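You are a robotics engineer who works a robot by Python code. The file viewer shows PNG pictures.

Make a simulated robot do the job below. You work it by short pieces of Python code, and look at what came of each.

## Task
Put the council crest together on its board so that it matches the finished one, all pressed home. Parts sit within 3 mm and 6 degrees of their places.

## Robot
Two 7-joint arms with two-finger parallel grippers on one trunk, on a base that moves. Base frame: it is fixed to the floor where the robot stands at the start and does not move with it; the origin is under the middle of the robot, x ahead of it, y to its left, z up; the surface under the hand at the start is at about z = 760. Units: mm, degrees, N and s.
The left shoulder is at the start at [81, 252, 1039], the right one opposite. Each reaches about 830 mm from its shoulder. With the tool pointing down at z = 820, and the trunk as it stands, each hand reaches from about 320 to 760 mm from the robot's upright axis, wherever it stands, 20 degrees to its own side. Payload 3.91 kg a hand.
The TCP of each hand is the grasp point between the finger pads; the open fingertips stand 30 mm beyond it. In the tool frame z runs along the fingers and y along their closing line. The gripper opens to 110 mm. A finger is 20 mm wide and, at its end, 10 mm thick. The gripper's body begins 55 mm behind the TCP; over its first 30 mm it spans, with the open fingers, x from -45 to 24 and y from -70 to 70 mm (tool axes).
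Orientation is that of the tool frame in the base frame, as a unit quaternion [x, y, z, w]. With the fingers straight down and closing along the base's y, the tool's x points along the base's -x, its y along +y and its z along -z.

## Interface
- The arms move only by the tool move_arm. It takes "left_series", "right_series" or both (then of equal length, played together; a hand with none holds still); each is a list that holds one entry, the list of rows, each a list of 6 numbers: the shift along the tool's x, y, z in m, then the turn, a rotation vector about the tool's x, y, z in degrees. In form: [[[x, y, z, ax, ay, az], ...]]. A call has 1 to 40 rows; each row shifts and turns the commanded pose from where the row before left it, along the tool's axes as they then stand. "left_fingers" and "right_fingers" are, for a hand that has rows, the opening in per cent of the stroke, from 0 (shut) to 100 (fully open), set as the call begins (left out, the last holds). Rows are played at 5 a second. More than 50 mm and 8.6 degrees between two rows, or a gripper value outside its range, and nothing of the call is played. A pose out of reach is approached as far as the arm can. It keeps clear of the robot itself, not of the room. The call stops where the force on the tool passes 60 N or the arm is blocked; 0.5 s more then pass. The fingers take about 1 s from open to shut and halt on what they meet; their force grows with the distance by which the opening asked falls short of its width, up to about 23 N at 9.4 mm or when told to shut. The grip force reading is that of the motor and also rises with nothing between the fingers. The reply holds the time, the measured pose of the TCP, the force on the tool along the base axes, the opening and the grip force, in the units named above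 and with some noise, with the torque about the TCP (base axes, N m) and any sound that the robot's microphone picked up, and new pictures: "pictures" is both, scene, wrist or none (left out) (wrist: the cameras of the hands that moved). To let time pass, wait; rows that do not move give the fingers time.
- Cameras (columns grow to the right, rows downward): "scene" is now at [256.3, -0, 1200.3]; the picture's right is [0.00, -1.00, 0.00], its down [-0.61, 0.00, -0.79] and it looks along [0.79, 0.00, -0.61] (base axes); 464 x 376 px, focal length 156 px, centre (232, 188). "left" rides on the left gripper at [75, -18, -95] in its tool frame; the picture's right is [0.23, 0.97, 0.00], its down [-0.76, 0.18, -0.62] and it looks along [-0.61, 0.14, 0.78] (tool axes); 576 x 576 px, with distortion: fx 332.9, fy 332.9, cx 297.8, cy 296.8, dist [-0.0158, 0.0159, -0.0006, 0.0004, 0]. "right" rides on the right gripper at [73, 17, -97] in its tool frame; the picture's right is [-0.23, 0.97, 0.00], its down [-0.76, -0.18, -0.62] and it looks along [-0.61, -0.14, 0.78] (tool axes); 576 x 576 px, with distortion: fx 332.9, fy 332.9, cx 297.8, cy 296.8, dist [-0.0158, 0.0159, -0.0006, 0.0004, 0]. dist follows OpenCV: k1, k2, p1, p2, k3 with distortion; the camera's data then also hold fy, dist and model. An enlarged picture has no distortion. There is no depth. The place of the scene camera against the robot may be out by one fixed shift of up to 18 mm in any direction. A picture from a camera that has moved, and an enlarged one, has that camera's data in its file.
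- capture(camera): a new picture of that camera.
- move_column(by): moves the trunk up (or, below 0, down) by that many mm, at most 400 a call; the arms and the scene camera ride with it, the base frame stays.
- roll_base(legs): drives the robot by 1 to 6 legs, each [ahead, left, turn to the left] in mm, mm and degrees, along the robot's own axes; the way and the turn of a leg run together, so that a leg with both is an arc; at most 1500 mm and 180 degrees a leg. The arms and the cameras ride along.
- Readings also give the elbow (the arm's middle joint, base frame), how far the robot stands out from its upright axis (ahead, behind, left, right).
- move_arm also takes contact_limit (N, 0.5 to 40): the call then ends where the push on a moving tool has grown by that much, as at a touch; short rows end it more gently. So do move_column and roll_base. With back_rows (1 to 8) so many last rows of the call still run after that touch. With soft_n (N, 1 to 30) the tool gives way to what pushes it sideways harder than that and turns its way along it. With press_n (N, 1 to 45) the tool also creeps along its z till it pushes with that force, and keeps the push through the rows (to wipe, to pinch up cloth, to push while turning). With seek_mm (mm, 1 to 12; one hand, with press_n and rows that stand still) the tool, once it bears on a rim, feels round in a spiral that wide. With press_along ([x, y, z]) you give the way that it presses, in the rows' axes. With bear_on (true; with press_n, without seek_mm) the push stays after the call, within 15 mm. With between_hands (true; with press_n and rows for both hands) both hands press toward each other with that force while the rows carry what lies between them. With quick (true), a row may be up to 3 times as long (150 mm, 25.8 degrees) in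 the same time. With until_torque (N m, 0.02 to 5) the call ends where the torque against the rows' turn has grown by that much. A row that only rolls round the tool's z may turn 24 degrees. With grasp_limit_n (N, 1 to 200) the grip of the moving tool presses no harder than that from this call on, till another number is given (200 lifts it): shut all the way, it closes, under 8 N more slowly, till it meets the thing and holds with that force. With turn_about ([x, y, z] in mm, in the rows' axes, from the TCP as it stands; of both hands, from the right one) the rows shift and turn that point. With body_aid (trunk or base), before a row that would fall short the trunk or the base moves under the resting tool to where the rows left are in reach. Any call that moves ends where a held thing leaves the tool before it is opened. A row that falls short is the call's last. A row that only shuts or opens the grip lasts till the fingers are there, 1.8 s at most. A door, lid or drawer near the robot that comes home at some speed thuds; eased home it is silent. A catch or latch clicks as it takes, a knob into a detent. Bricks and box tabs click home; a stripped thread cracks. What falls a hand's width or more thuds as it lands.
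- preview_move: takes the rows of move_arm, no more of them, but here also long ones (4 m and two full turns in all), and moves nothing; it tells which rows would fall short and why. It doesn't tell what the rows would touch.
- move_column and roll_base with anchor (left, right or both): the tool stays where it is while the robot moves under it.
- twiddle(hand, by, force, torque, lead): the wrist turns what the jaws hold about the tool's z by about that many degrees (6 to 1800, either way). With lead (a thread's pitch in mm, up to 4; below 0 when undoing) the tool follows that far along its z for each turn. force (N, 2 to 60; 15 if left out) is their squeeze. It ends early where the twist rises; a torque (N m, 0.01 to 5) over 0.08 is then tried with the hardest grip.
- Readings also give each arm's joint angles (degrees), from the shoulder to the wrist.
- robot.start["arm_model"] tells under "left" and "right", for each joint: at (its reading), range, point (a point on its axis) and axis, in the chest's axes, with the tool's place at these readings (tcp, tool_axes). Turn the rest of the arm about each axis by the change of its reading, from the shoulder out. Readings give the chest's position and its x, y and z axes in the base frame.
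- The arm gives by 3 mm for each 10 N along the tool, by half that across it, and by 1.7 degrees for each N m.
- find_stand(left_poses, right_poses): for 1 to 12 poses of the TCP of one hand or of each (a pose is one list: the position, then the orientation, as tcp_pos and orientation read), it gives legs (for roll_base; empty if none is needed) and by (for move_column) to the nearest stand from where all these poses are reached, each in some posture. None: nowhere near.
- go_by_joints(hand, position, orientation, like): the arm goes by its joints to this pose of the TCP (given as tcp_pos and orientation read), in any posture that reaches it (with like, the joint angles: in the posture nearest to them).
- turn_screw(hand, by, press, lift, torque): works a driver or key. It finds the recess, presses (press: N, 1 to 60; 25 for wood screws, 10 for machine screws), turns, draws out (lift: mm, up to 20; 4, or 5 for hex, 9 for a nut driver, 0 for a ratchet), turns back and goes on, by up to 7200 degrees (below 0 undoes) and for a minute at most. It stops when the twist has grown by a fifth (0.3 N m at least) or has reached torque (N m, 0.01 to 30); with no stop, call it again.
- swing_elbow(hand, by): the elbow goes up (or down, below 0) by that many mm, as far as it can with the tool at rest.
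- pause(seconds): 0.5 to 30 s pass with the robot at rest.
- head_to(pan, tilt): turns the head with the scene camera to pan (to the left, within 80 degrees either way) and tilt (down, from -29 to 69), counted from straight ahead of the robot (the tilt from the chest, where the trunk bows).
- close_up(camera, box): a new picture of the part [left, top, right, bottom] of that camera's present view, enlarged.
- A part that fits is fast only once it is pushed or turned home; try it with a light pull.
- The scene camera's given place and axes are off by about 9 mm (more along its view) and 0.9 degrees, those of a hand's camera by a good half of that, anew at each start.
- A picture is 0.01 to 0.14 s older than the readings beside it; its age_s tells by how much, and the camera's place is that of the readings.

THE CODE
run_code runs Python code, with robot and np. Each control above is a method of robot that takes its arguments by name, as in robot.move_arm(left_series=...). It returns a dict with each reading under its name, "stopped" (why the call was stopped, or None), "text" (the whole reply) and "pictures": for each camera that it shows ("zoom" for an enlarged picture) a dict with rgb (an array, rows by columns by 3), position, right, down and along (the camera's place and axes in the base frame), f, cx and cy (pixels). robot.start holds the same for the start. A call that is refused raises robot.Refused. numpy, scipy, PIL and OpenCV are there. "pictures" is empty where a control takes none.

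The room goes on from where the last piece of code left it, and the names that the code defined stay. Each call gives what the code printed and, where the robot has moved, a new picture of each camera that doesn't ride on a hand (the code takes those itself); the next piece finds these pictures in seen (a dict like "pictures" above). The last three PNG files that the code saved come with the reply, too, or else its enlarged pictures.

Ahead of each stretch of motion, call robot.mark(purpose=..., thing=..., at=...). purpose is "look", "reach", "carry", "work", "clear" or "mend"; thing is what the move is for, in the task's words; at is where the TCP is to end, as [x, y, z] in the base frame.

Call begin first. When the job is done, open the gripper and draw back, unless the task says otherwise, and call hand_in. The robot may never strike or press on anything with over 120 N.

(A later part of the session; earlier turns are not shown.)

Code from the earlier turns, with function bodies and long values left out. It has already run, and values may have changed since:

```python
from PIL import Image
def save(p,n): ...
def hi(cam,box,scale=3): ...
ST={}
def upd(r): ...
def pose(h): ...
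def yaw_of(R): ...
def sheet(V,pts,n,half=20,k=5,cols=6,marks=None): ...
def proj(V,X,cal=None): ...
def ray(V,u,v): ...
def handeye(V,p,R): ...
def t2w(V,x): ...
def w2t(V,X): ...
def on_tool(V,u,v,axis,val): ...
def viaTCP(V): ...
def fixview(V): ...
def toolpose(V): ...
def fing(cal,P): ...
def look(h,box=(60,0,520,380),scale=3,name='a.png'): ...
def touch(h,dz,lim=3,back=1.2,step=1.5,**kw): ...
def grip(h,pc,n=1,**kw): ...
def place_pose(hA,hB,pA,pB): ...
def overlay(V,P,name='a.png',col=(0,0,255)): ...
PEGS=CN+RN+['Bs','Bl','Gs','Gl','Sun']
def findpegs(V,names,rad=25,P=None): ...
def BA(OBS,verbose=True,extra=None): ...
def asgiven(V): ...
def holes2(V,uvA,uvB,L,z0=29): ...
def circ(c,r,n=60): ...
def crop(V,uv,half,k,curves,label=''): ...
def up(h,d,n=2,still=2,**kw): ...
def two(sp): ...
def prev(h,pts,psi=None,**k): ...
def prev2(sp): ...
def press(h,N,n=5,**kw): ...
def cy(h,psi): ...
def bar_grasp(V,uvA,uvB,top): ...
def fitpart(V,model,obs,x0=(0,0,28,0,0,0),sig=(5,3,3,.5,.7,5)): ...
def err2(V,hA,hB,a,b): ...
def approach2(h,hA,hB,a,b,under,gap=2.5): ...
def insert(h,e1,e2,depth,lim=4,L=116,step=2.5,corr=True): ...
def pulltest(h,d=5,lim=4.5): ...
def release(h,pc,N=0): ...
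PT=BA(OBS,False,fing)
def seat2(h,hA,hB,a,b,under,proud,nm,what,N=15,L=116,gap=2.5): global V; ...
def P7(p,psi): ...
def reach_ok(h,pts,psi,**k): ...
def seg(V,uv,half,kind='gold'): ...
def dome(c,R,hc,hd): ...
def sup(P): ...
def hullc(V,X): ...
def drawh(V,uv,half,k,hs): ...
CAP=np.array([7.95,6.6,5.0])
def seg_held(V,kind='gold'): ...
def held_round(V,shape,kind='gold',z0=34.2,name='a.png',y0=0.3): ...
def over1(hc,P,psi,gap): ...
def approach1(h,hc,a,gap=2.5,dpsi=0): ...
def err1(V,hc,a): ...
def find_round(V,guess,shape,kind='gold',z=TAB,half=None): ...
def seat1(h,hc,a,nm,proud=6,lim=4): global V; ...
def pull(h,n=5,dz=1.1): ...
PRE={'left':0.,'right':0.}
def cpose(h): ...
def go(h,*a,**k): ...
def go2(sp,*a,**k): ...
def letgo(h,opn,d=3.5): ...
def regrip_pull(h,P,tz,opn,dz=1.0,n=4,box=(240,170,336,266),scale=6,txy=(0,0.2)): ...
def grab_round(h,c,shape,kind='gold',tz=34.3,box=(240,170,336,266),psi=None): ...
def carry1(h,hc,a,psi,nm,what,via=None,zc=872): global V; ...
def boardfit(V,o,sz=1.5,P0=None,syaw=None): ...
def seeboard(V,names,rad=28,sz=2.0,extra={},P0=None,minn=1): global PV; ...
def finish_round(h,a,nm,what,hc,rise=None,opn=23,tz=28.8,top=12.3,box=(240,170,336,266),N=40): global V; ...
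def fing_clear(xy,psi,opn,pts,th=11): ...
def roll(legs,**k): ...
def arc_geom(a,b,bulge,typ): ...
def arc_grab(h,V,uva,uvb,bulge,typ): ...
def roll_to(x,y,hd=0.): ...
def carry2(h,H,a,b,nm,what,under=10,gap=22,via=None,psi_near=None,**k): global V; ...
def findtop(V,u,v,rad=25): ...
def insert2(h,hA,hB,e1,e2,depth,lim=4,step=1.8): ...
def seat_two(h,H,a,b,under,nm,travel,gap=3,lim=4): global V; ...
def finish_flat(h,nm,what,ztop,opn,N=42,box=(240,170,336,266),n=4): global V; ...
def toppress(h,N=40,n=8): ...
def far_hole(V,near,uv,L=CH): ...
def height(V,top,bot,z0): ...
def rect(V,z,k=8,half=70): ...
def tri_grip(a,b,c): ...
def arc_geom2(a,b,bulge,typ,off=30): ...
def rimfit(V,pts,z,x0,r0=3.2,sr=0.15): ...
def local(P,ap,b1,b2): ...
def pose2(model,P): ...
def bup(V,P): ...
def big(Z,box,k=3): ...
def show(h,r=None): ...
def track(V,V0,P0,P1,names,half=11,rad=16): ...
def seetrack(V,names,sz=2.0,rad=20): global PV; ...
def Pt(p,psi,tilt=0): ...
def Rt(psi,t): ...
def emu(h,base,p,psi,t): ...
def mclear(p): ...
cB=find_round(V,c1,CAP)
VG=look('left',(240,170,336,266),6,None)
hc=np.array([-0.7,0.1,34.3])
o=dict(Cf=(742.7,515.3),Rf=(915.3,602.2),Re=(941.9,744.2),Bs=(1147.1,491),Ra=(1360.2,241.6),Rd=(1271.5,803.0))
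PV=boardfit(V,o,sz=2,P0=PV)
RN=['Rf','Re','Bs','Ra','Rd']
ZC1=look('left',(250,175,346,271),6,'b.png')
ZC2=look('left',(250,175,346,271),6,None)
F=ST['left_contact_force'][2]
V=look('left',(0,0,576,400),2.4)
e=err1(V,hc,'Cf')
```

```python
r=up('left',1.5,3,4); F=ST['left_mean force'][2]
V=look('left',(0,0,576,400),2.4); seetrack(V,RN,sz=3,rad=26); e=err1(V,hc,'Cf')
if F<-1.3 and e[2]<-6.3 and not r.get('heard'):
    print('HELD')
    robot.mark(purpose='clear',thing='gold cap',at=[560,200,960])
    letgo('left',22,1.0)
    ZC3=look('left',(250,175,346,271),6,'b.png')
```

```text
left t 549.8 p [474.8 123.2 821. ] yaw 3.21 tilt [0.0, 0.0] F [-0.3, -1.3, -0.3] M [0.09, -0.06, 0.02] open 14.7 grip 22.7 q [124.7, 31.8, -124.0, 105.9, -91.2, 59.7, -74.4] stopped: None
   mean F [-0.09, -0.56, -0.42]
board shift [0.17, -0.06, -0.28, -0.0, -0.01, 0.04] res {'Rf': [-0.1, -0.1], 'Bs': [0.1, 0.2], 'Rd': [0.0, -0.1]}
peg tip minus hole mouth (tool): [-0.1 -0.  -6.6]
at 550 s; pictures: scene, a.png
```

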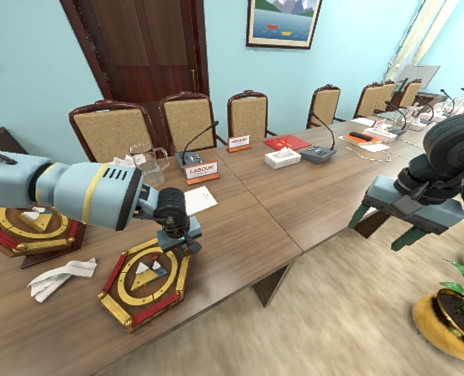

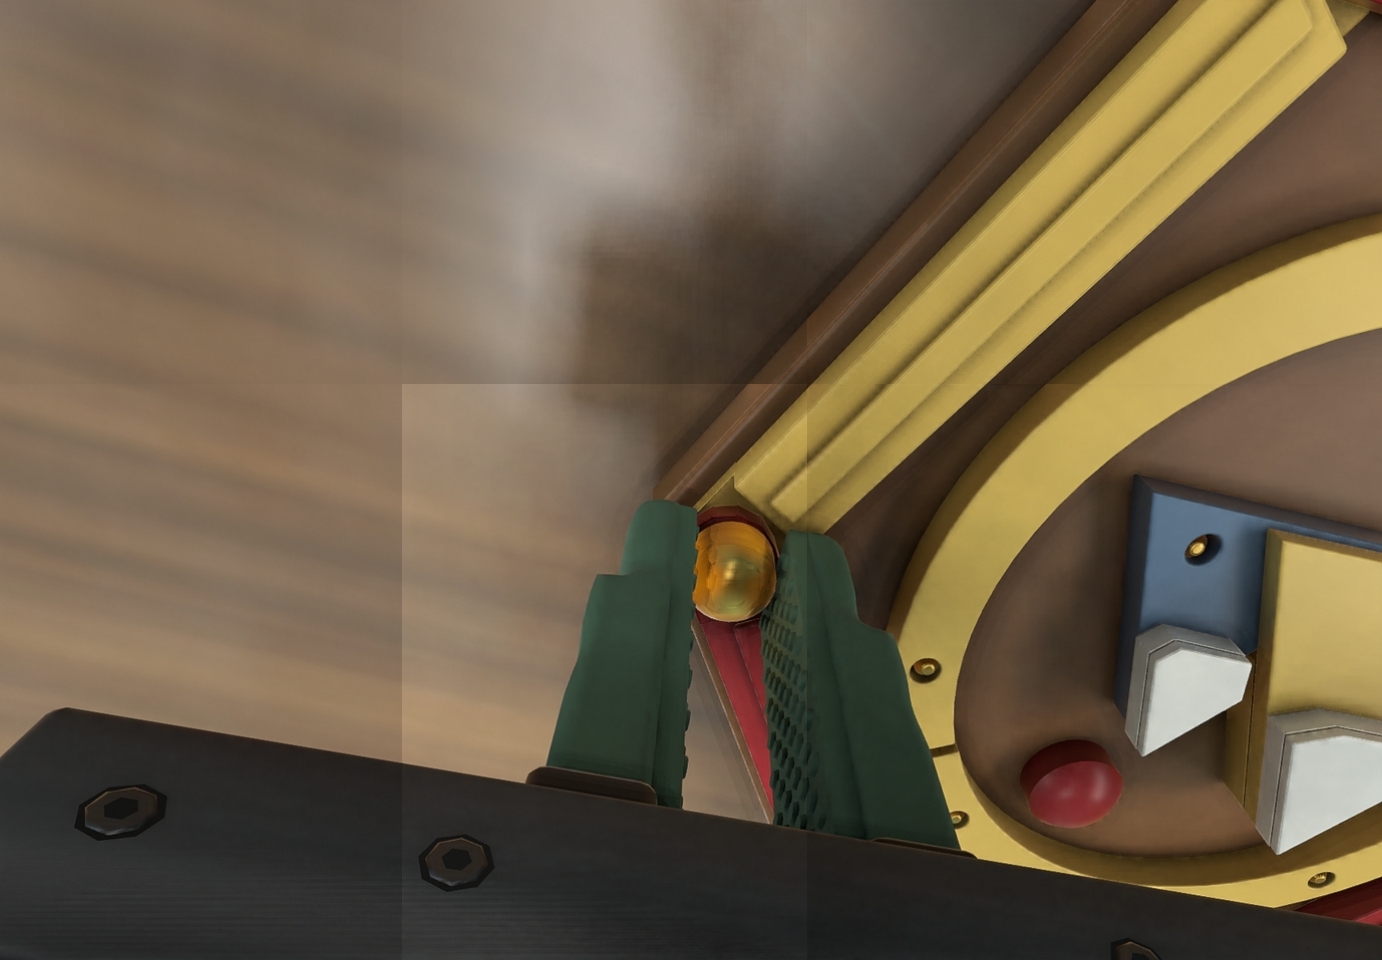

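```python
r=up('left',0.9,2,4); F=ST['left_mean force'][2]
V=look('left',(0,0,576,400),2.4); seetrack(V,RN,sz=3,rad=26); e=err1(V,hc,'Cf')
if F<-1.3 and e[2]<-6.3 and not r.get('heard'):
    print('HELD')
    robot.mark(purpose='clear',thing='gold cap',at=[560,200,960])
    letgo('left',22,1.2)
    ZC3=look('left',(250,175,346,271),6,'b.png')
```

```text
left t 551.1 p [475.2 123.6 822.1] yaw 3.09 tilt [-0.0, 0.11] F [-0.1, 0.9, -1.2] M [0.0, 0.0, -0.01] open 14.7 grip 23.4 q [124.8, 32.0, -123.9, 106.0, -91.0, 59.7, -74.6] stopped: None
   HEARD pop
   mean F [-0.04, -0.08, 0.05]
board shift [0.33, 0.36, 0.08, 0.04, -0.02, -0.07] res {'Rf': [-0.0, 0.2], 'Re': [-0.3, 0.0], 'Bs': [0.3, 0.1], 'Rd': [-0.0, -0.4]}
peg tip minus hole mouth (tool): [ 0.  -0.  -5.6]
at 551 s; pictures: scene, a.png
```

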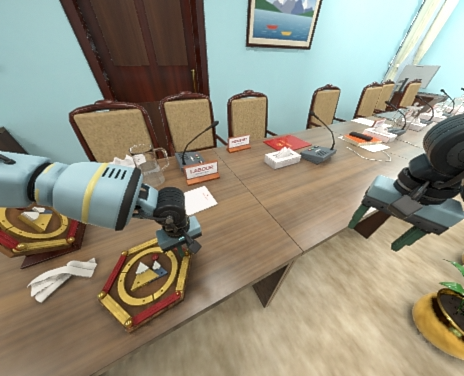

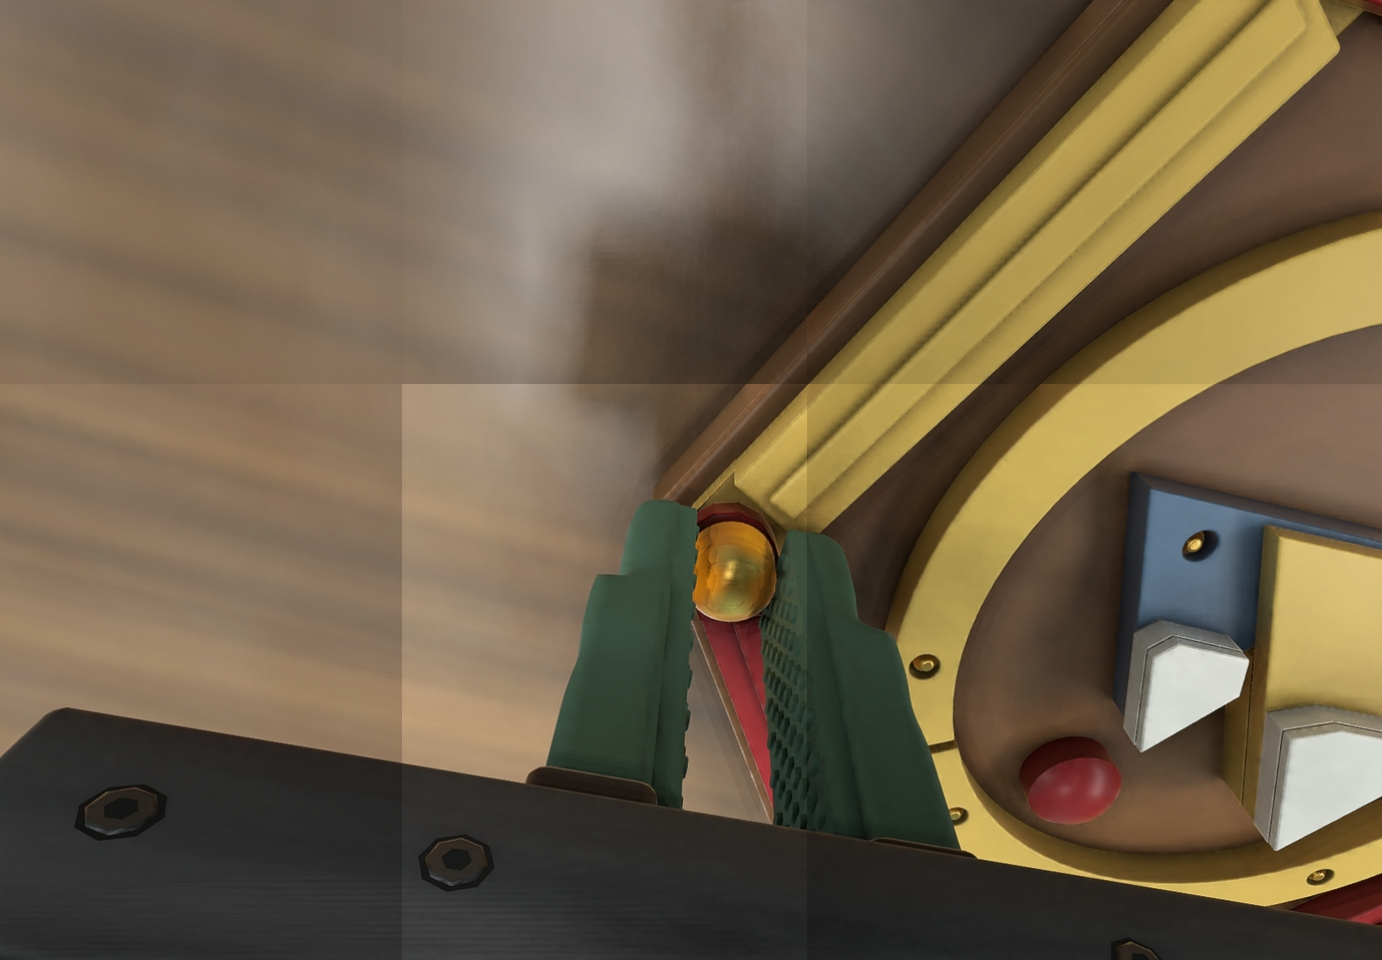

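```python
robot.mark(purpose='mend',thing='gold cap: lift clear and press home again',at=(pose('left')[0]-[0,0,1.2]).tolist())
up('left',9,2,1)
V=look('left',(0,0,576,400),2.4); seetrack(V,RN,sz=3,rad=26); e=err1(V,hc,'Cf')
insert('left',e,e,e[2]+9,lim=3,L=0,step=1.5)
V=look('left',(0,0,576,400),2.4); seetrack(V,RN,sz=3,rad=26); e=err1(V,hc,'Cf')
robot.mark(purpose='work',thing='press the gold cap home from above',at=(pose('left')[0]+[0,0,10]).tolist())
grip('left',22)
d=12.3-(hc[2]-32.7)+3.5
r=upd(robot.move_arm(left_series=[[[hc[0]/2000,0,-d/2000,0,0,0]]*2])); show('left',r)
grip('left',0)
toppress('left',40,9)
V=look('left',(0,0,576,400),2.4); seetrack(V,RN,sz=3,rad=26); print('peg tip in tool',w2t(V,PV['Cf']))
```

```text
left t 551.8 p [475.6 124.4 829. ] yaw 3.09 tilt [-0.0, 0.11] F [-1.5, 0.5, -0.1] M [-0.01, -0.01, -0.01] open 14.7 grip 22.6 q [125.6, 32.4, -123.4, 106.6, -90.3, 60.5, -74.8] stopped: None
   mean F [-0.04, -0.08, 0.05]
board shift [0.28, 0.49, -1.22, 0.01, -0.01, -0.05] res {'Rf': [-0.2, 0.1], 'Bs': [0.2, 0.1], 'Rd': [-0.0, -0.2]}
peg tip minus hole mouth (tool): [ 0.2 -0.3  2.6]
left t 554.2 p [473.8 123.5 819.9] yaw 3.09 tilt [0.11, 0.0] F [0.1, -0.5, 0.8] M [0.01, -0.01, -0.04] open 14.7 grip 23.0 q [124.5, 32.0, -123.7, 105.9, -91.2, 59.8, -74.6] stopped: stopped in row 8 (left hand): the force on the tool changed by as much as was asked; the commanded pose now lies on the row's line, as far along as the tool got
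   sank 9.1
board shift [-1.52, -0.46, -0.32, 0.0, -0.03, 0.08] res {'Rf': [-0.1, 0.1], 'Re': [-0.4, -0.3], 'Bs': [0.2, 0.3], 'Rd': [0.2, -0.2]}
peg tip minus hole mouth (tool): [-0.1  0.1 -6.2]
left t 554.8 p [473.8 123.6 819.8] yaw 3.09 tilt [0.11, 0.0] F [-0.5, -0.1, -0.4] M [0.0, 0.0, 0.02] open 23.6 grip 0.1 q [124.5, 32.0, -123.7, 105.9, -91.2, 59.8, -74.6] stopped: None
left t 555.6 p [475.2 124.3 833.5] yaw 3.09 tilt [0.11, 0.0] F [-0.5, -0.6, -0.6] M [-0.02, 0.0, 0.02] open 23.6 grip 0.0 q [125.9, 32.7, -122.9, 107.0, -90.1, 61.1, -74.8] stopped: None
left t 556.1 p [475.1 124.2 833.6] yaw 3.09 tilt [0.11, 0.0] F [-0.2, 0.4, -0.1] M [-0.05, 0.01, -0.04] open 0.3 grip 17.5 q [125.9, 32.8, -122.9, 107.0, -90.1, 61.1, -74.8] stopped: None
left t 558.1 p [476.1 123.9 829.6] yaw 2.98 tilt [0.24, -0.34] F [-2.1, 9.4, 41.0] M [0.24, 0.03, -0.06] open 0.3 grip 18.5 q [125.0, 32.5, -122.8, 106.3, -91.0, 60.9, -74.7] stopped: None
   HEARD snap
board shift [2.68, -0.05, 0.29, -0.01, 0.0, -0.14] res {'Rf': [-0.0, -0.1], 'Re': [0.0, 0.0], 'Bs': [-0.0, 0.1], 'Rd': [0.0, 0.0]}
peg tip in tool [-0.7 -0.1 37.5]
at 558 s; pictures: scene, a.png
```

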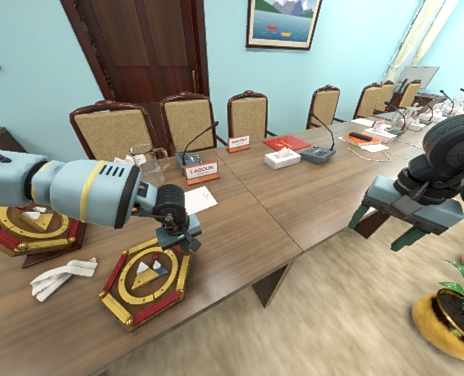

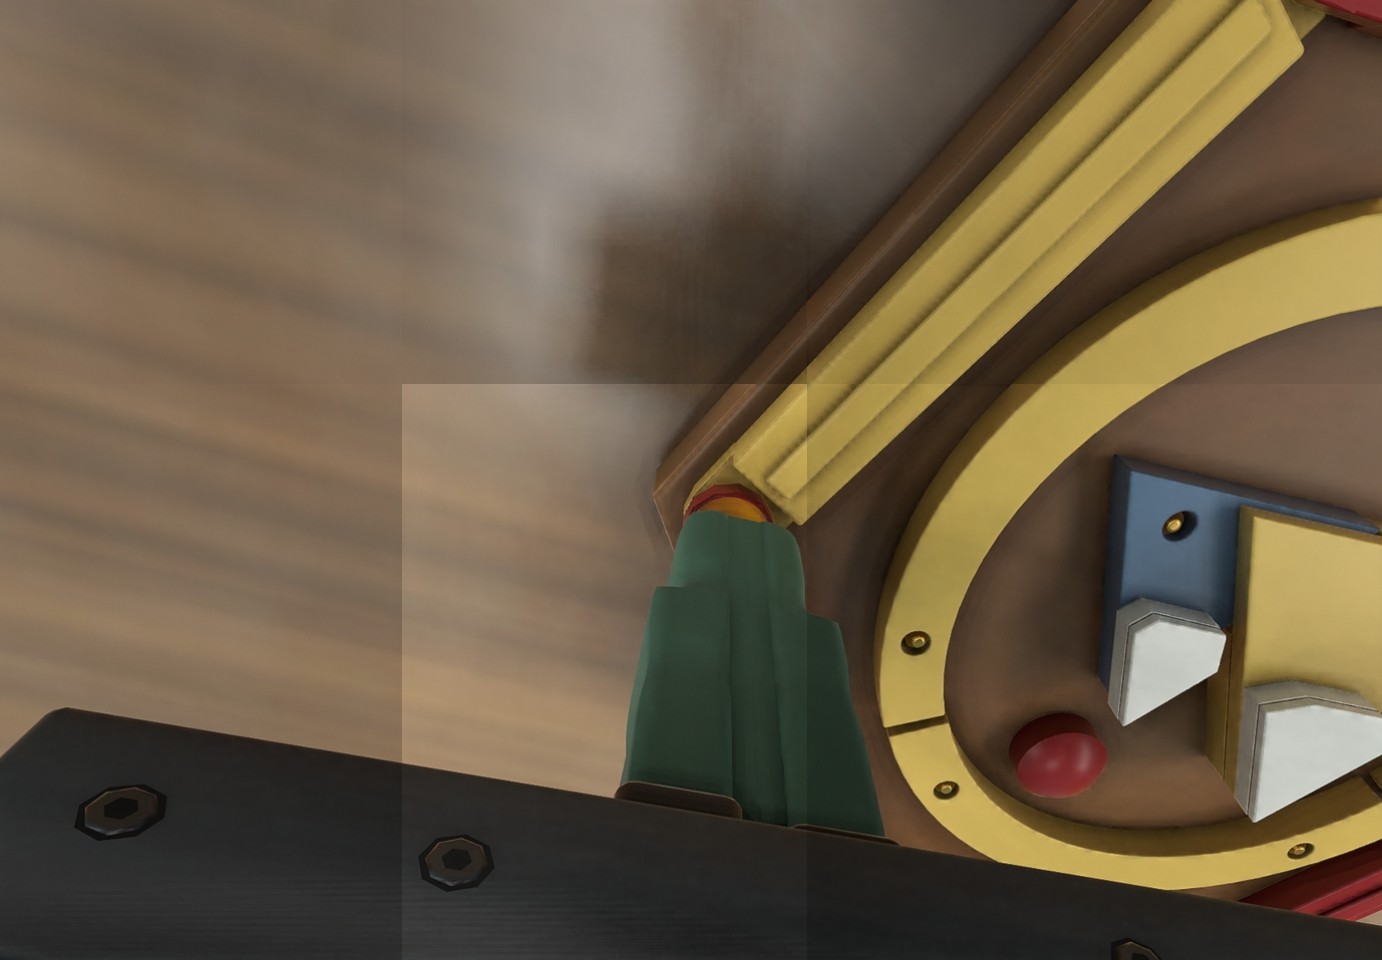

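```python
robot.mark(purpose='work',thing='light pull on the gold cap',at=(pose('left')[0]-[0,0,9]).tolist())
p=pose('left')[0]; g=over1(np.array([-0.3,0.1,28.2]),PV['Cf'],yaw_of(pose('left')[1]),0)
PRE['left']=41/2.82+1
go('left',[p+[0,0,5]],step=10)
grip('left',22)
V=look('left',(0,0,576,400),2.4); seetrack(V,RN,sz=3,rad=26); e=w2t(V,PV['Cf'])-[-0.3,0.1,28.2]; print(e)
r=upd(robot.move_arm(left_series=[[(e/2000).tolist()+[0,0,0]]*2+[[0.]*6]])); show('left',r)
grip('left',0)
V=look('left',(0,0,576,400),2.4); seetrack(V,RN,sz=3,rad=26); print(w2t(V,PV['Cf']))
ZC4=look('left',(250,175,346,271),6,None)
r=up('left',1.0,2,4)
V=look('left',(0,0,576,400),2.4); seetrack(V,RN,sz=3,rad=26); print(w2t(V,PV['Cf']))
ZC5=look('left',(250,175,346,271),6,None); Image.fromarray(np.hstack([ZC4['rgb'],ZC5['rgb']])).save('b.png')
```

```text
left t 559.4 p [474.6 124.6 831.9] yaw 3.09 tilt [0.23, 0.01] F [-0.9, 0.7, 0.6] M [-0.03, 0.02, 0.03] open 0.3 grip 18.4 q [125.3, 33.0, -122.2, 106.9, -90.6, 61.5, -74.8] stopped: None
left t 559.9 p [475.5 123.9 834.2] yaw 3.09 tilt [0.23, 0.01] F [0.5, 0.0, 0.4] M [0.0, 0.02, 0.0] open 24.1 grip 0.1 q [125.3, 33.0, -122.2, 106.9, -90.6, 61.6, -74.8] stopped: None
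board shift [-0.84, -0.02, 0.66, -0.01, -0.0, 0.11] res {'Rf': [-0.0, -0.3], 'Bs': [-0.1, 0.2], 'Rd': [0.1, 0.0]}
[-0.6 -0.2 13.2]
left t 560.8 p [475.4 121.8 819.3] yaw 3.09 tilt [0.23, 0.01] F [-0.1, 0.8, 0.9] M [0.02, 0.01, -0.01] open 24.1 grip 0.1 q [123.7, 32.3, -122.6, 105.7, -91.7, 60.6, -74.7] stopped: None
left t 561.4 p [475.1 122.1 819. ] yaw 3.09 tilt [0.23, 0.01] F [0.2, 0.3, 0.5] M [0.02, 0.05, 0.0] open 14.8 grip 23.0 q [123.6, 32.4, -122.6, 105.7, -91.7, 60.6, -74.7] stopped: None
board shift [-0.48, -1.37, -1.69, -0.03, -0.02, 0.25] res {'Rf': [-0.2, -0.2], 'Re': [-0.2, -0.4], 'Bs': [0.1, 0.4], 'Rd': [0.3, 0.1]}
[-1.2  0.2 27.9]
left t 562.7 p [476.2 123.4 820.2] yaw 3.09 tilt [0.23, 0.01] F [0.8, -2.3, -3.2] M [-0.03, 0.03, 0.05] open 14.8 grip 22.8 q [123.7, 32.5, -122.6, 105.8, -91.8, 60.5, -74.7] stopped: None
   mean F [-0.3, -1.81, -2.91]
board shift [0.83, 1.28, 1.47, 0.0, -0.02, 0.1] res {'Rf': [-0.0, -0.0], 'Re': [-0.2, -0.2], 'Bs': [0.1, 0.2], 'Rd': [0.1, -0.1]}
[-1.1  0.1 27.6]
at 563 s; pictures: scene, a.png, b.png
```

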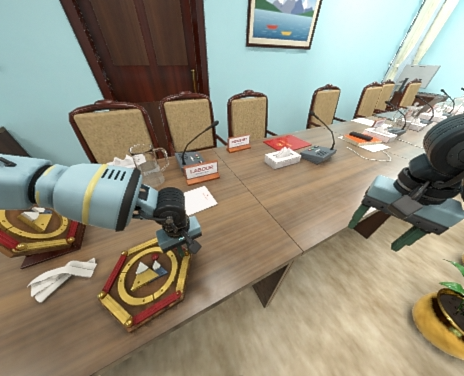

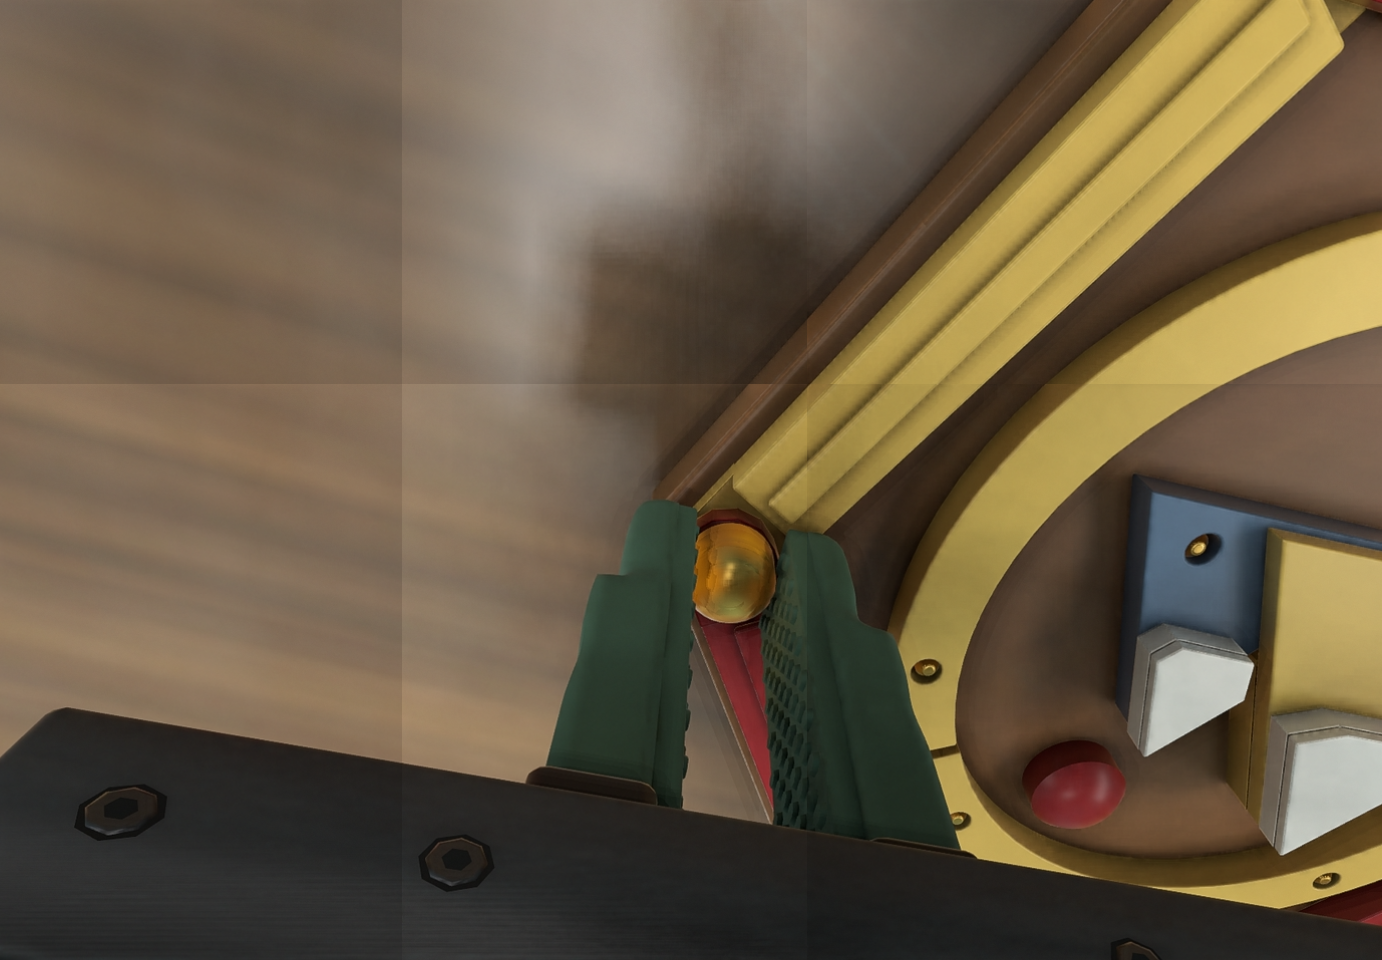

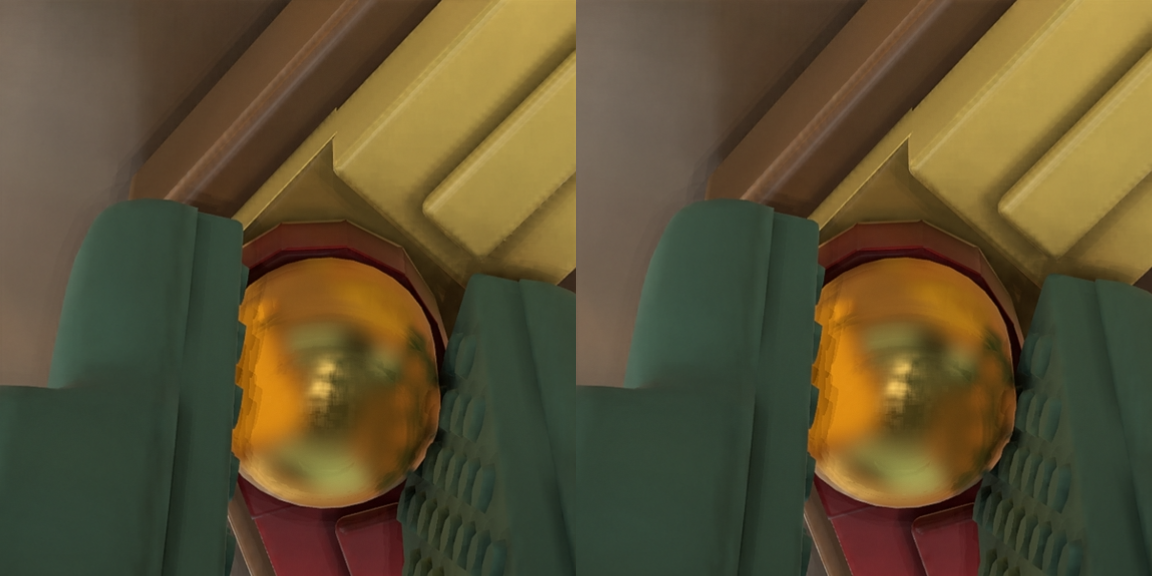

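```python
PT.update({k:PV[k] for k in PEGS})
robot.mark(purpose='clear',thing='gold cap',at=[490,135,880])
letgo('left',25,1.0)
p=pose('left')[0]
robot.mark(purpose='reach',thing='last gold cap',at=[cB[0],cB[1],792])
pts=[(p[0]+1,p[1]+1,862),(590,225,935),(760,375,965)]
if reach_ok('left',pts,20,rot_span=(0.2,1)):
    go('left',pts,20,rot_span=(0.2,1)); print(ST['left_elbow'],mclear(ST['left_elbow']))
    VB11=hi('scene',(88,225,202,340),6); save(VB11,'b.png')
    roll_to(178,218,-30); print(ST['left_elbow'],mclear(ST['left_elbow']))
    pts=[(cB[0]-4,cB[1]-2,900),(cB[0],cB[1],838)]
    if reach_ok('left',pts+[(cB[0],cB[1],791)],22):
        go('left',pts,22,still=2,step=28); print(ST['left_elbow'],mclear(ST['left_elbow']))
        V=look('left',(254,150,350,246),6); c=find_round(V,cB,CAP)
```

```text
left t 563.6 p [476.4 125.  819.1] yaw 3.09 tilt [0.23, 0.01] F [-0.5, 0.1, -0.7] M [-0.01, 0.01, 0.02] open 27.9 grip 0.1 q [123.7, 32.6, -122.7, 106.1, -92.1, 60.5, -74.4] stopped: None
left t 567.0 p [758.8 374.7 966. ] yaw 20.04 tilt [-0.38, 0.17] F [0.0, -0.2, 0.6] M [-0.01, -0.02, 0.02] open 27.9 grip 0.1 q [132.2, 52.4, -118.5, 57.1, -73.3, 82.6, -128.7] stopped: None
[484.4, 507.8, 1191.6] 284
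left t 569.1 p [949.  376.3 966.4] yaw 20.04 tilt [0.0, 0.0] F [0.0, 0.5, -0.2] M [-0.01, -0.04, 0.04] open 27.9 grip 0.0 q [132.3, 52.8, -118.4, 57.8, -73.4, 82.2, -128.5] stopped: None
right t 569.1 p [ 409.2 -259.5 1007.5] yaw -69.96 tilt [0.22, -0.29] F [0.0, 0.3, 0.7] M [0.0, 0.03, -0.02] open 70.2 grip 0.1 q [94.8, 57.6, -53.2, 118.0, -91.9, 111.5, -83.7] stopped: None
[181.0, 216.2, -30.0] [217.9, 195.4, 1150.4]
[675.0, 512.0, 1190.1] 203
left t 571.0 p [963.6 388.6 838.1] yaw 22.01 tilt [0.47, -0.02] F [-0.5, -0.3, 0.8] M [-0.02, 0.03, -0.01] open 27.9 grip 0.0 q [114.8, 48.3, -115.6, 45.5, -71.0, 70.3, -133.9] stopped: None
[684.7, 484.1, 1123.8] 152
found [963.  387.7 756.2] rms 0.73
at 571 s; pictures: scene, b.png, a.png, c.png
```

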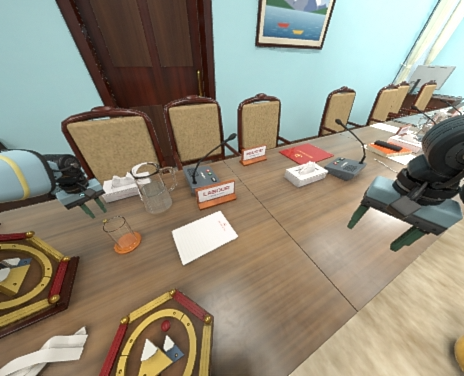

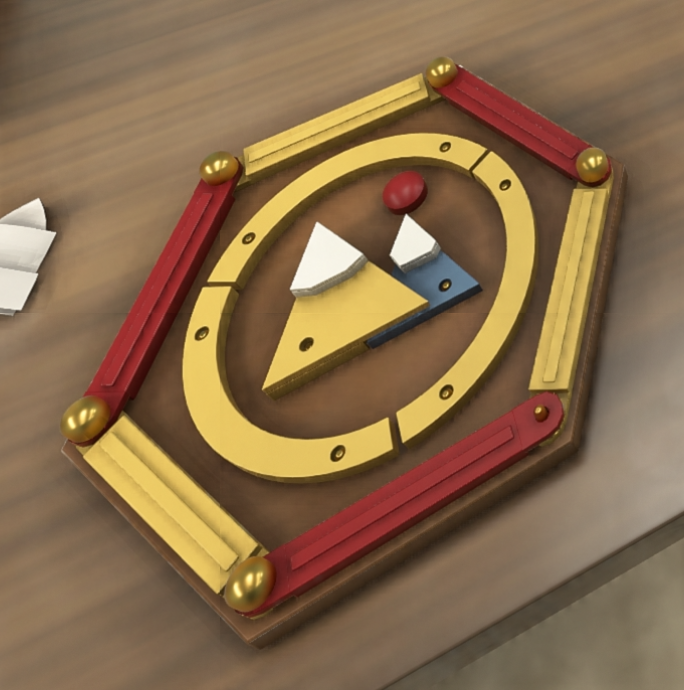

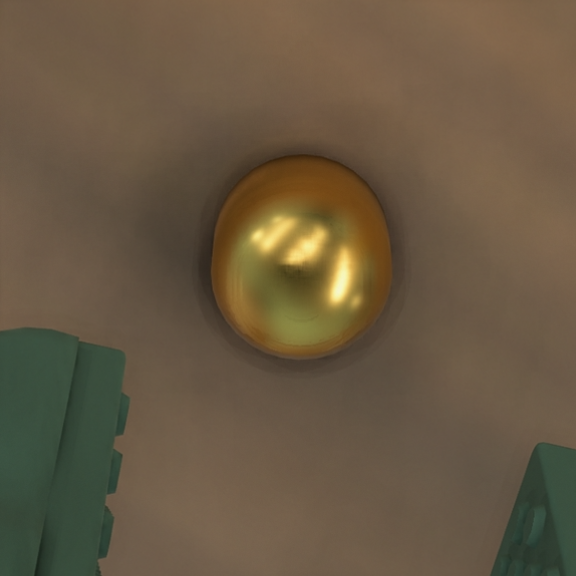

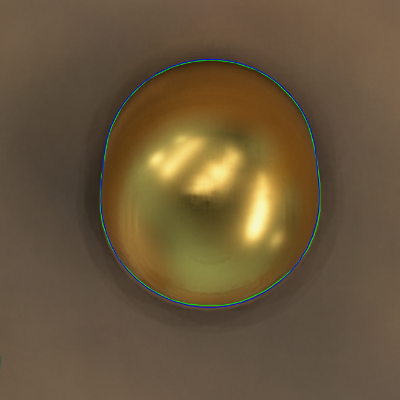

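```python
hc=grab_round('left',c,CAP,tz=34.8); print(ST['left_elbow'],mclear(ST['left_elbow']))
if 14<ST['left_opening']<16:
    robot.mark(purpose='carry',thing='last gold cap',at=[PT['Ca'][0],PT['Ca'][1],820])
    pts=[(c[0]-1,c[1]-1,860),(c[0]-8,c[1]-8,930),(935,365,970)]
    if reach_ok('left',pts,10):
        go('left',pts,10); print(ST['left_elbow'],mclear(ST['left_elbow']))
        roll_to(-35,200,-30)
        g=over1(hc,PT['Ca'],-54,22); print(g)
        pts=[(540,255,925),(g[0]+14,g[1]+8,g[2]+18),g]
        print(reach_ok('left',pts+[g-[0,0,30]],-54,rot_span=(0,0.85)))
```

```text
left t 572.5 p [961.9 386.3 791.6] yaw 21.90 tilt [0.45, 0.09] F [-0.3, 0.7, -0.1] M [-0.04, -0.01, 0.03] open 27.9 grip 0.0 q [107.8, 44.8, -113.9, 39.0, -69.4, 66.6, -136.9] stopped: None
left t 573.0 p [961.9 386.4 791.8] yaw 21.90 tilt [0.45, 0.09] F [-0.1, -0.5, 0.2] M [-0.01, 0.01, -0.01] open 15.2 grip 23.0 q [107.9, 44.9, -113.9, 39.0, -69.4, 66.6, -136.9] stopped: None
held at [-0.3  0.  33.6] rms 0.67
[683.4, 466.6, 1091.1] 135
left t 575.1 p [933.9 363.5 969. ] yaw 10.21 tilt [0.01, -0.11] F [1.3, -0.8, -0.7] M [-0.01, 0.04, -0.02] open 15.2 grip 22.9 q [133.0, 54.0, -117.6, 63.2, -75.0, 82.2, -134.0] stopped: None
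[669.8, 520.4, 1192.3] 204
left t 577.3 p [720.3 349.3 968.4] yaw 10.44 tilt [0.13, -0.22] F [-0.4, 0.3, -0.5] M [0.0, 0.03, 0.03] open 15.2 grip 23.1 q [133.1, 54.1, -117.6, 63.3, -75.0, 82.1, -133.9] stopped: None
right t 577.3 p [ 196.  -274.3 1006.9] yaw -69.96 tilt [0.16, 0.03] F [0.0, -0.2, 0.3] M [0.03, -0.01, -0.02] open 70.2 grip 0.0 q [94.6, 57.6, -53.3, 118.0, -92.1, 111.4, -83.7] stopped: None
[-33.2, 200.5, -29.9] [5.6, 180.7, 1151.4]
[372.8 174.7 847.9]
True
at 577 s; pictures: scene, b.png
```

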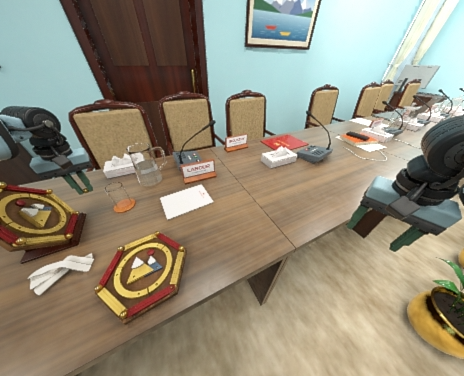

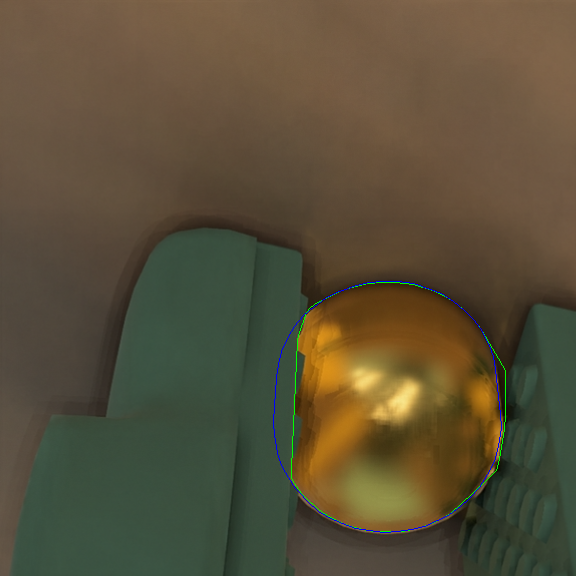

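```python
hc=np.array([-0.6,0.1,34.2]); g=over1(hc,PT['Ca'],-54,22)
pts=[(540,255,925),(g[0]+14,g[1]+8,g[2]+18),g]
go('left',pts,-54,still=1,rot_span=(0,0.9))
VG=look('left',(240,170,336,266),6,'c.png')
V=look('left',(0,0,576,400),2.4); overlay(V,{k:PT[k] for k in PEGS})
```

```text
left t 580.8 p [373.2 176.1 849.6] yaw -54.10 tilt [0.46, 0.15] F [0.1, 0.4, -0.5] M [-0.01, 0.01, 0.01] open 15.2 grip 23.0 q [125.4, 43.1, -120.9, 129.5, -100.7, 66.6, -117.4] stopped: None
Ca (np.float64(724.3), np.float64(510.3)); Ce (np.float64(1176.4), np.float64(941.5)); Cf (np.float64(825.1), np.float64(874.2)); Ra (np.float64(948.8), np.float64(483.0)); Rb (np.float64(1153.7), np.float64(316.3)); Re (np.float64(1121.9), np.float64(836.5)); Rf (np.float64(978.8), np.float64(806.2)); Bs (np.float64(1030.6), np.float64(649.4)); Bl (np.float64(1121.9), np.float64(698.0)); Gs (np.float64(1302.2), np.float64(491.6)); Gl (np.float64(1315.6), np.float64(647.0)); Sun (np.float64(1180.0), np.float64(761.0));
at 581 s; pictures: scene, c.png, a.png
```

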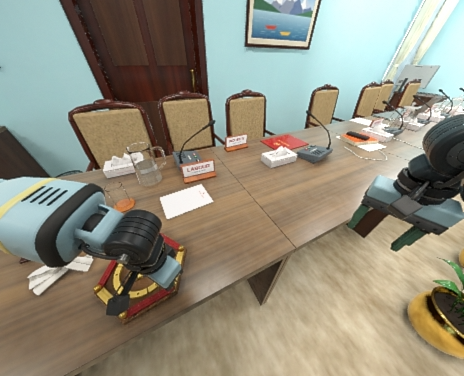

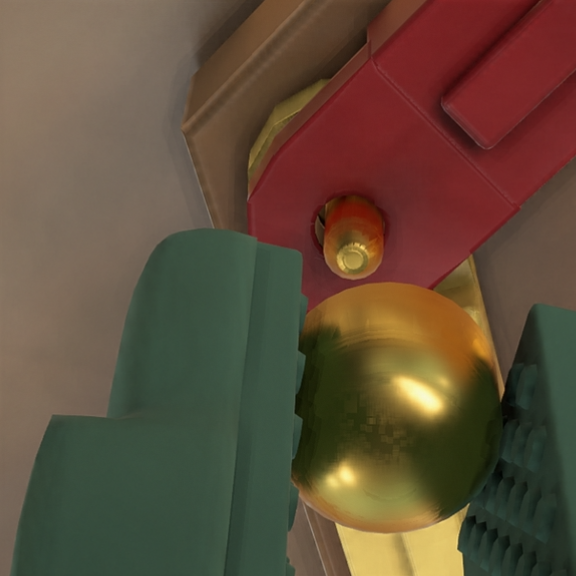

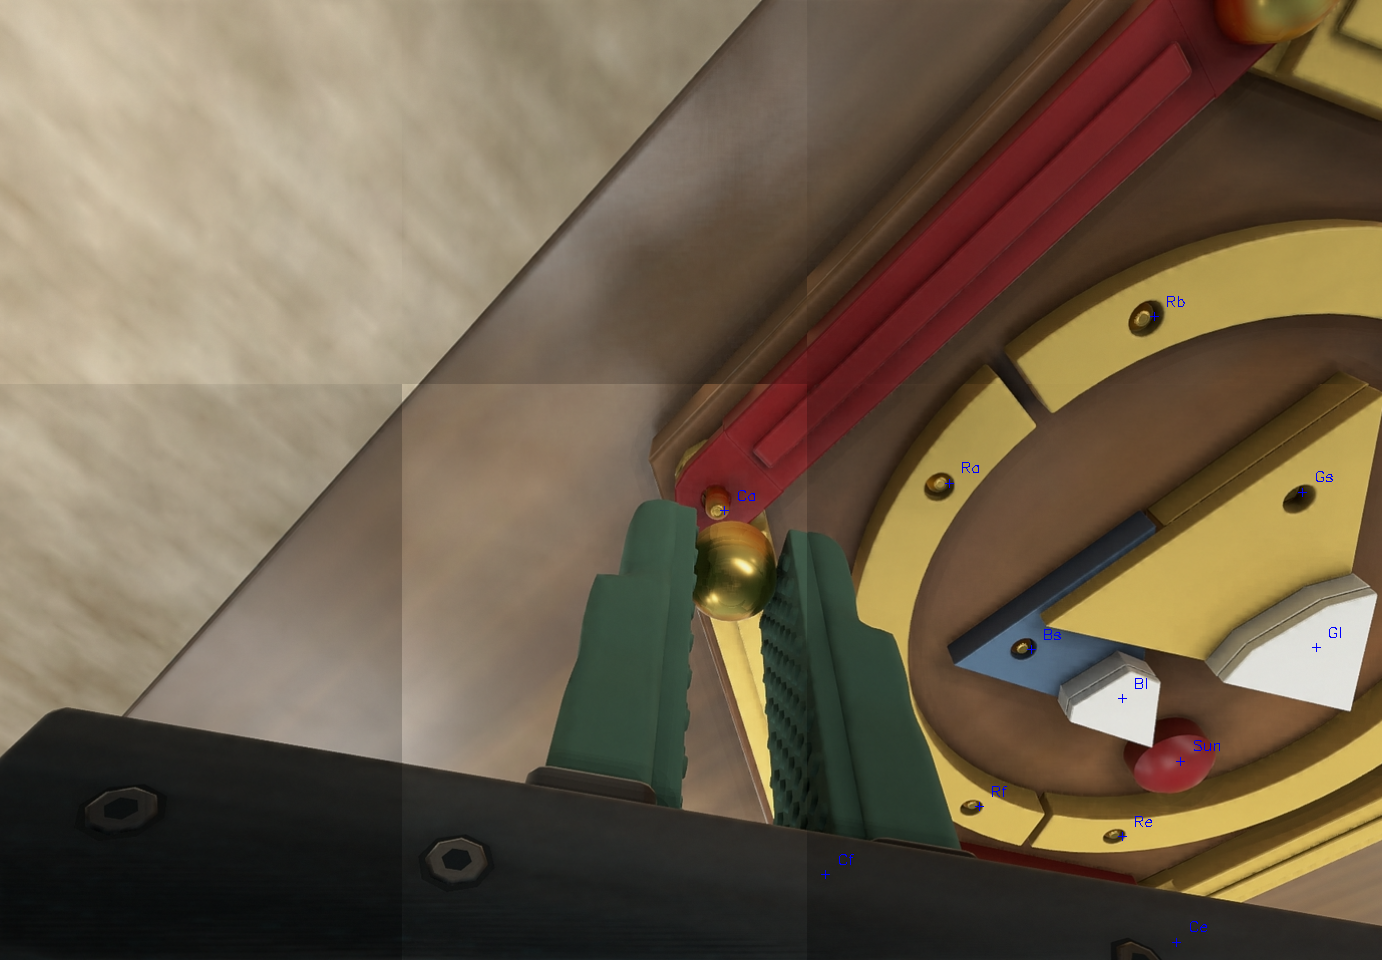

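```python
o=dict(Ca=(716.5,511),Ra=(939,484),Rb=(1143.5,318.5),Bs=(1022.5,648.5),Rf=(972.5,805.5),Re=(1115.5,835))
sheet(V,o,'b.png',half=16,k=7,cols=6)
PV=boardfit(V,o,sz=2,P0=PT); err1(V,hc,'Ca'); print(on_tool(VG,353,259,2,w2t(V,PV['Ca'])[2]),w2t(V,PV['Ca']))
```

```text
board shift [-0.7, -1.48, -0.73, 0.03, 0.03, 0.05] res {'Ca': [0.0, 0.1], 'Ra': [1.1, -0.2], 'Rb': [-0.9, -0.5], 'Bs': [0.3, 0.7], 'Rf': [-0.1, -0.2], 'Re': [-0.3, 0.4]}
peg tip minus hole mouth (tool): [-1.7 -2.2 23.8]
[-2.3 -2.1 58. ] [-2.3 -2.1 58. ]
at 581 s; pictures: b.png
```

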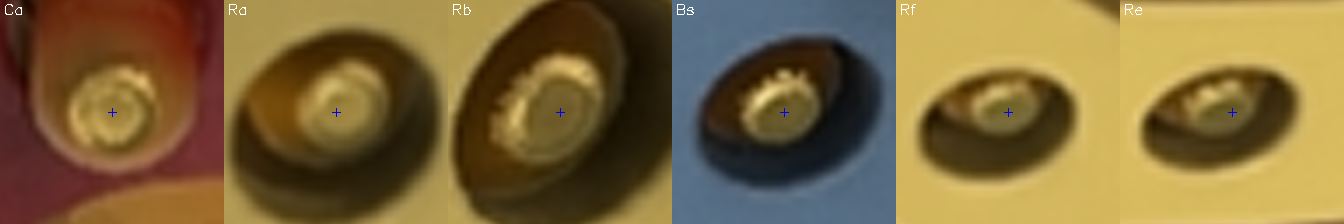

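```python
o=dict(Ca=(716.6,511),Ra=(940.2,483.6),Rb=(1142.8,318.4),Bs=(1022.1,648.9),Rf=(972.2,805.1),Re=(1114.4,835.1))
PV=boardfit(V,o,sz=2,P0=PV); REF=(V,dict(PV)); RN=['Ra','Rb','Bs','Rf','Re']
approach1('left',hc,'Ca',3)
V=look('left',(0,0,576,400),2.4); seetrack(V,RN,rad=26); e=err1(V,hc,'Ca')
if np.hypot(*e[:2])<2.5:
    insert('left',e,e,e[2]+9,lim=3,L=0,step=1.5)
    V=look('left',(0,0,576,400),2.4); seetrack(V,RN,sz=3,rad=26); e=err1(V,hc,'Ca')
    if e[2]<-4.5 and np.hypot(*e[:2])<1:
        robot.mark(purpose='work',thing='press the last gold cap home from above',at=(pose('left')[0]+[0,0,10]).tolist())
        grip('left',22)
        d=12.3-(hc[2]-32.7)+3.0
        r=upd(robot.move_arm(left_series=[[[hc[0]/2000,0,-d/2000,0,0,0]]*2])); show('left',r)
        grip('left',0)
        toppress('left',38,9)
        V=look('left',(0,0,576,400),2.4); seetrack(V,RN,sz=3,rad=26); print('peg tip in tool',w2t(V,PV['Ca']))
```

```text
board shift [0.05, -0.04, -0.16, 0.0, 0.02, -0.07] res {'Ca': [0.1, -0.2], 'Ra': [-0.1, 0.1], 'Rb': [-0.2, -0.1], 'Bs': [0.4, 0.2], 'Rf': [-0.2, -0.0], 'Re': [0.1, 0.1]}
left t 582.0 p [371.4 174.  828.6] yaw -54.16 tilt [0.15, -0.21] F [0.0, -0.1, -0.4] M [0.0, 0.04, 0.02] open 15.2 grip 23.3 q [122.5, 41.7, -121.8, 128.2, -104.4, 65.4, -115.8] stopped: None
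board shift [-0.06, 0.52, 0.01, -0.0, -0.0, -0.06] res {'Ra': [-0.0, 0.1], 'Rb': [-0.0, -0.0], 'Bs': [0.1, 0.0], 'Rf': [-0.1, -0.1]}
peg tip minus hole mouth (tool): [-0.2  0.4  3. ]
left t 584.1 p [371.5 174.6 819.6] yaw -54.16 tilt [-0.0, -0.26] F [0.5, 0.4, -0.1] M [0.06, -0.06, -0.02] open 15.2 grip 22.9 q [121.3, 41.2, -122.2, 127.4, -105.7, 65.0, -115.5] stopped: stopped in row 8 (left hand): the force on the tool changed by as much as was asked; the commanded pose now lies on the row's line, as far along as the tool got
   HEARD snap
   sank 9.0
board shift [-0.1, 1.03, 0.16, -0.01, -0.0, -0.03] res {'Ra': [-0.2, 0.0], 'Rb': [0.1, 0.1], 'Bs': [0.1, -0.2]}
peg tip minus hole mouth (tool): [ 0.3  0.4 -6.2]
left t 584.6 p [371.6 174.5 819.7] yaw -54.16 tilt [-0.0, -0.26] F [-0.1, 0.0, 0.4] M [-0.04, -0.03, -0.01] open 24.1 grip 0.1 q [121.3, 41.2, -122.2, 127.4, -105.8, 65.0, -115.5] stopped: None
left t 585.5 p [372.6 172.5 833.9] yaw -54.16 tilt [-0.0, -0.26] F [0.2, 0.3, -1.3] M [-0.02, 0.02, 0.01] open 24.1 grip 0.1 q [122.8, 41.7, -121.1, 128.3, -103.6, 66.1, -116.0] stopped: None
left t 586.2 p [372.7 172.4 834. ] yaw -54.16 tilt [-0.0, -0.26] F [-0.2, -0.1, -0.1] M [0.02, -0.01, 0.0] open 0.1 grip 17.9 q [122.9, 41.7, -121.0, 128.3, -103.6, 66.1, -116.0] stopped: None
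left t 588.2 p [372.1 173.3 829.9] yaw -54.26 tilt [-0.61, 0.06] F [0.8, 7.5, 39.4] M [0.29, -0.05, 0.0] open 0.1 grip 17.8 q [122.1, 41.2, -121.0, 127.5, -104.1, 66.3, -116.1] stopped: None
board shift [0.22, 0.54, 0.19, 0.01, -0.01, 0.05] res {'Ra': [0.1, 0.1], 'Rb': [-0.2, -0.2], 'Bs': [0.4, 0.0], 'Rf': [-0.0, 0.3], 'Re': [-0.3, -0.2]}
peg tip in tool [ 1.2  0.8 38.1]
at 588 s; pictures: scene, a.png
```

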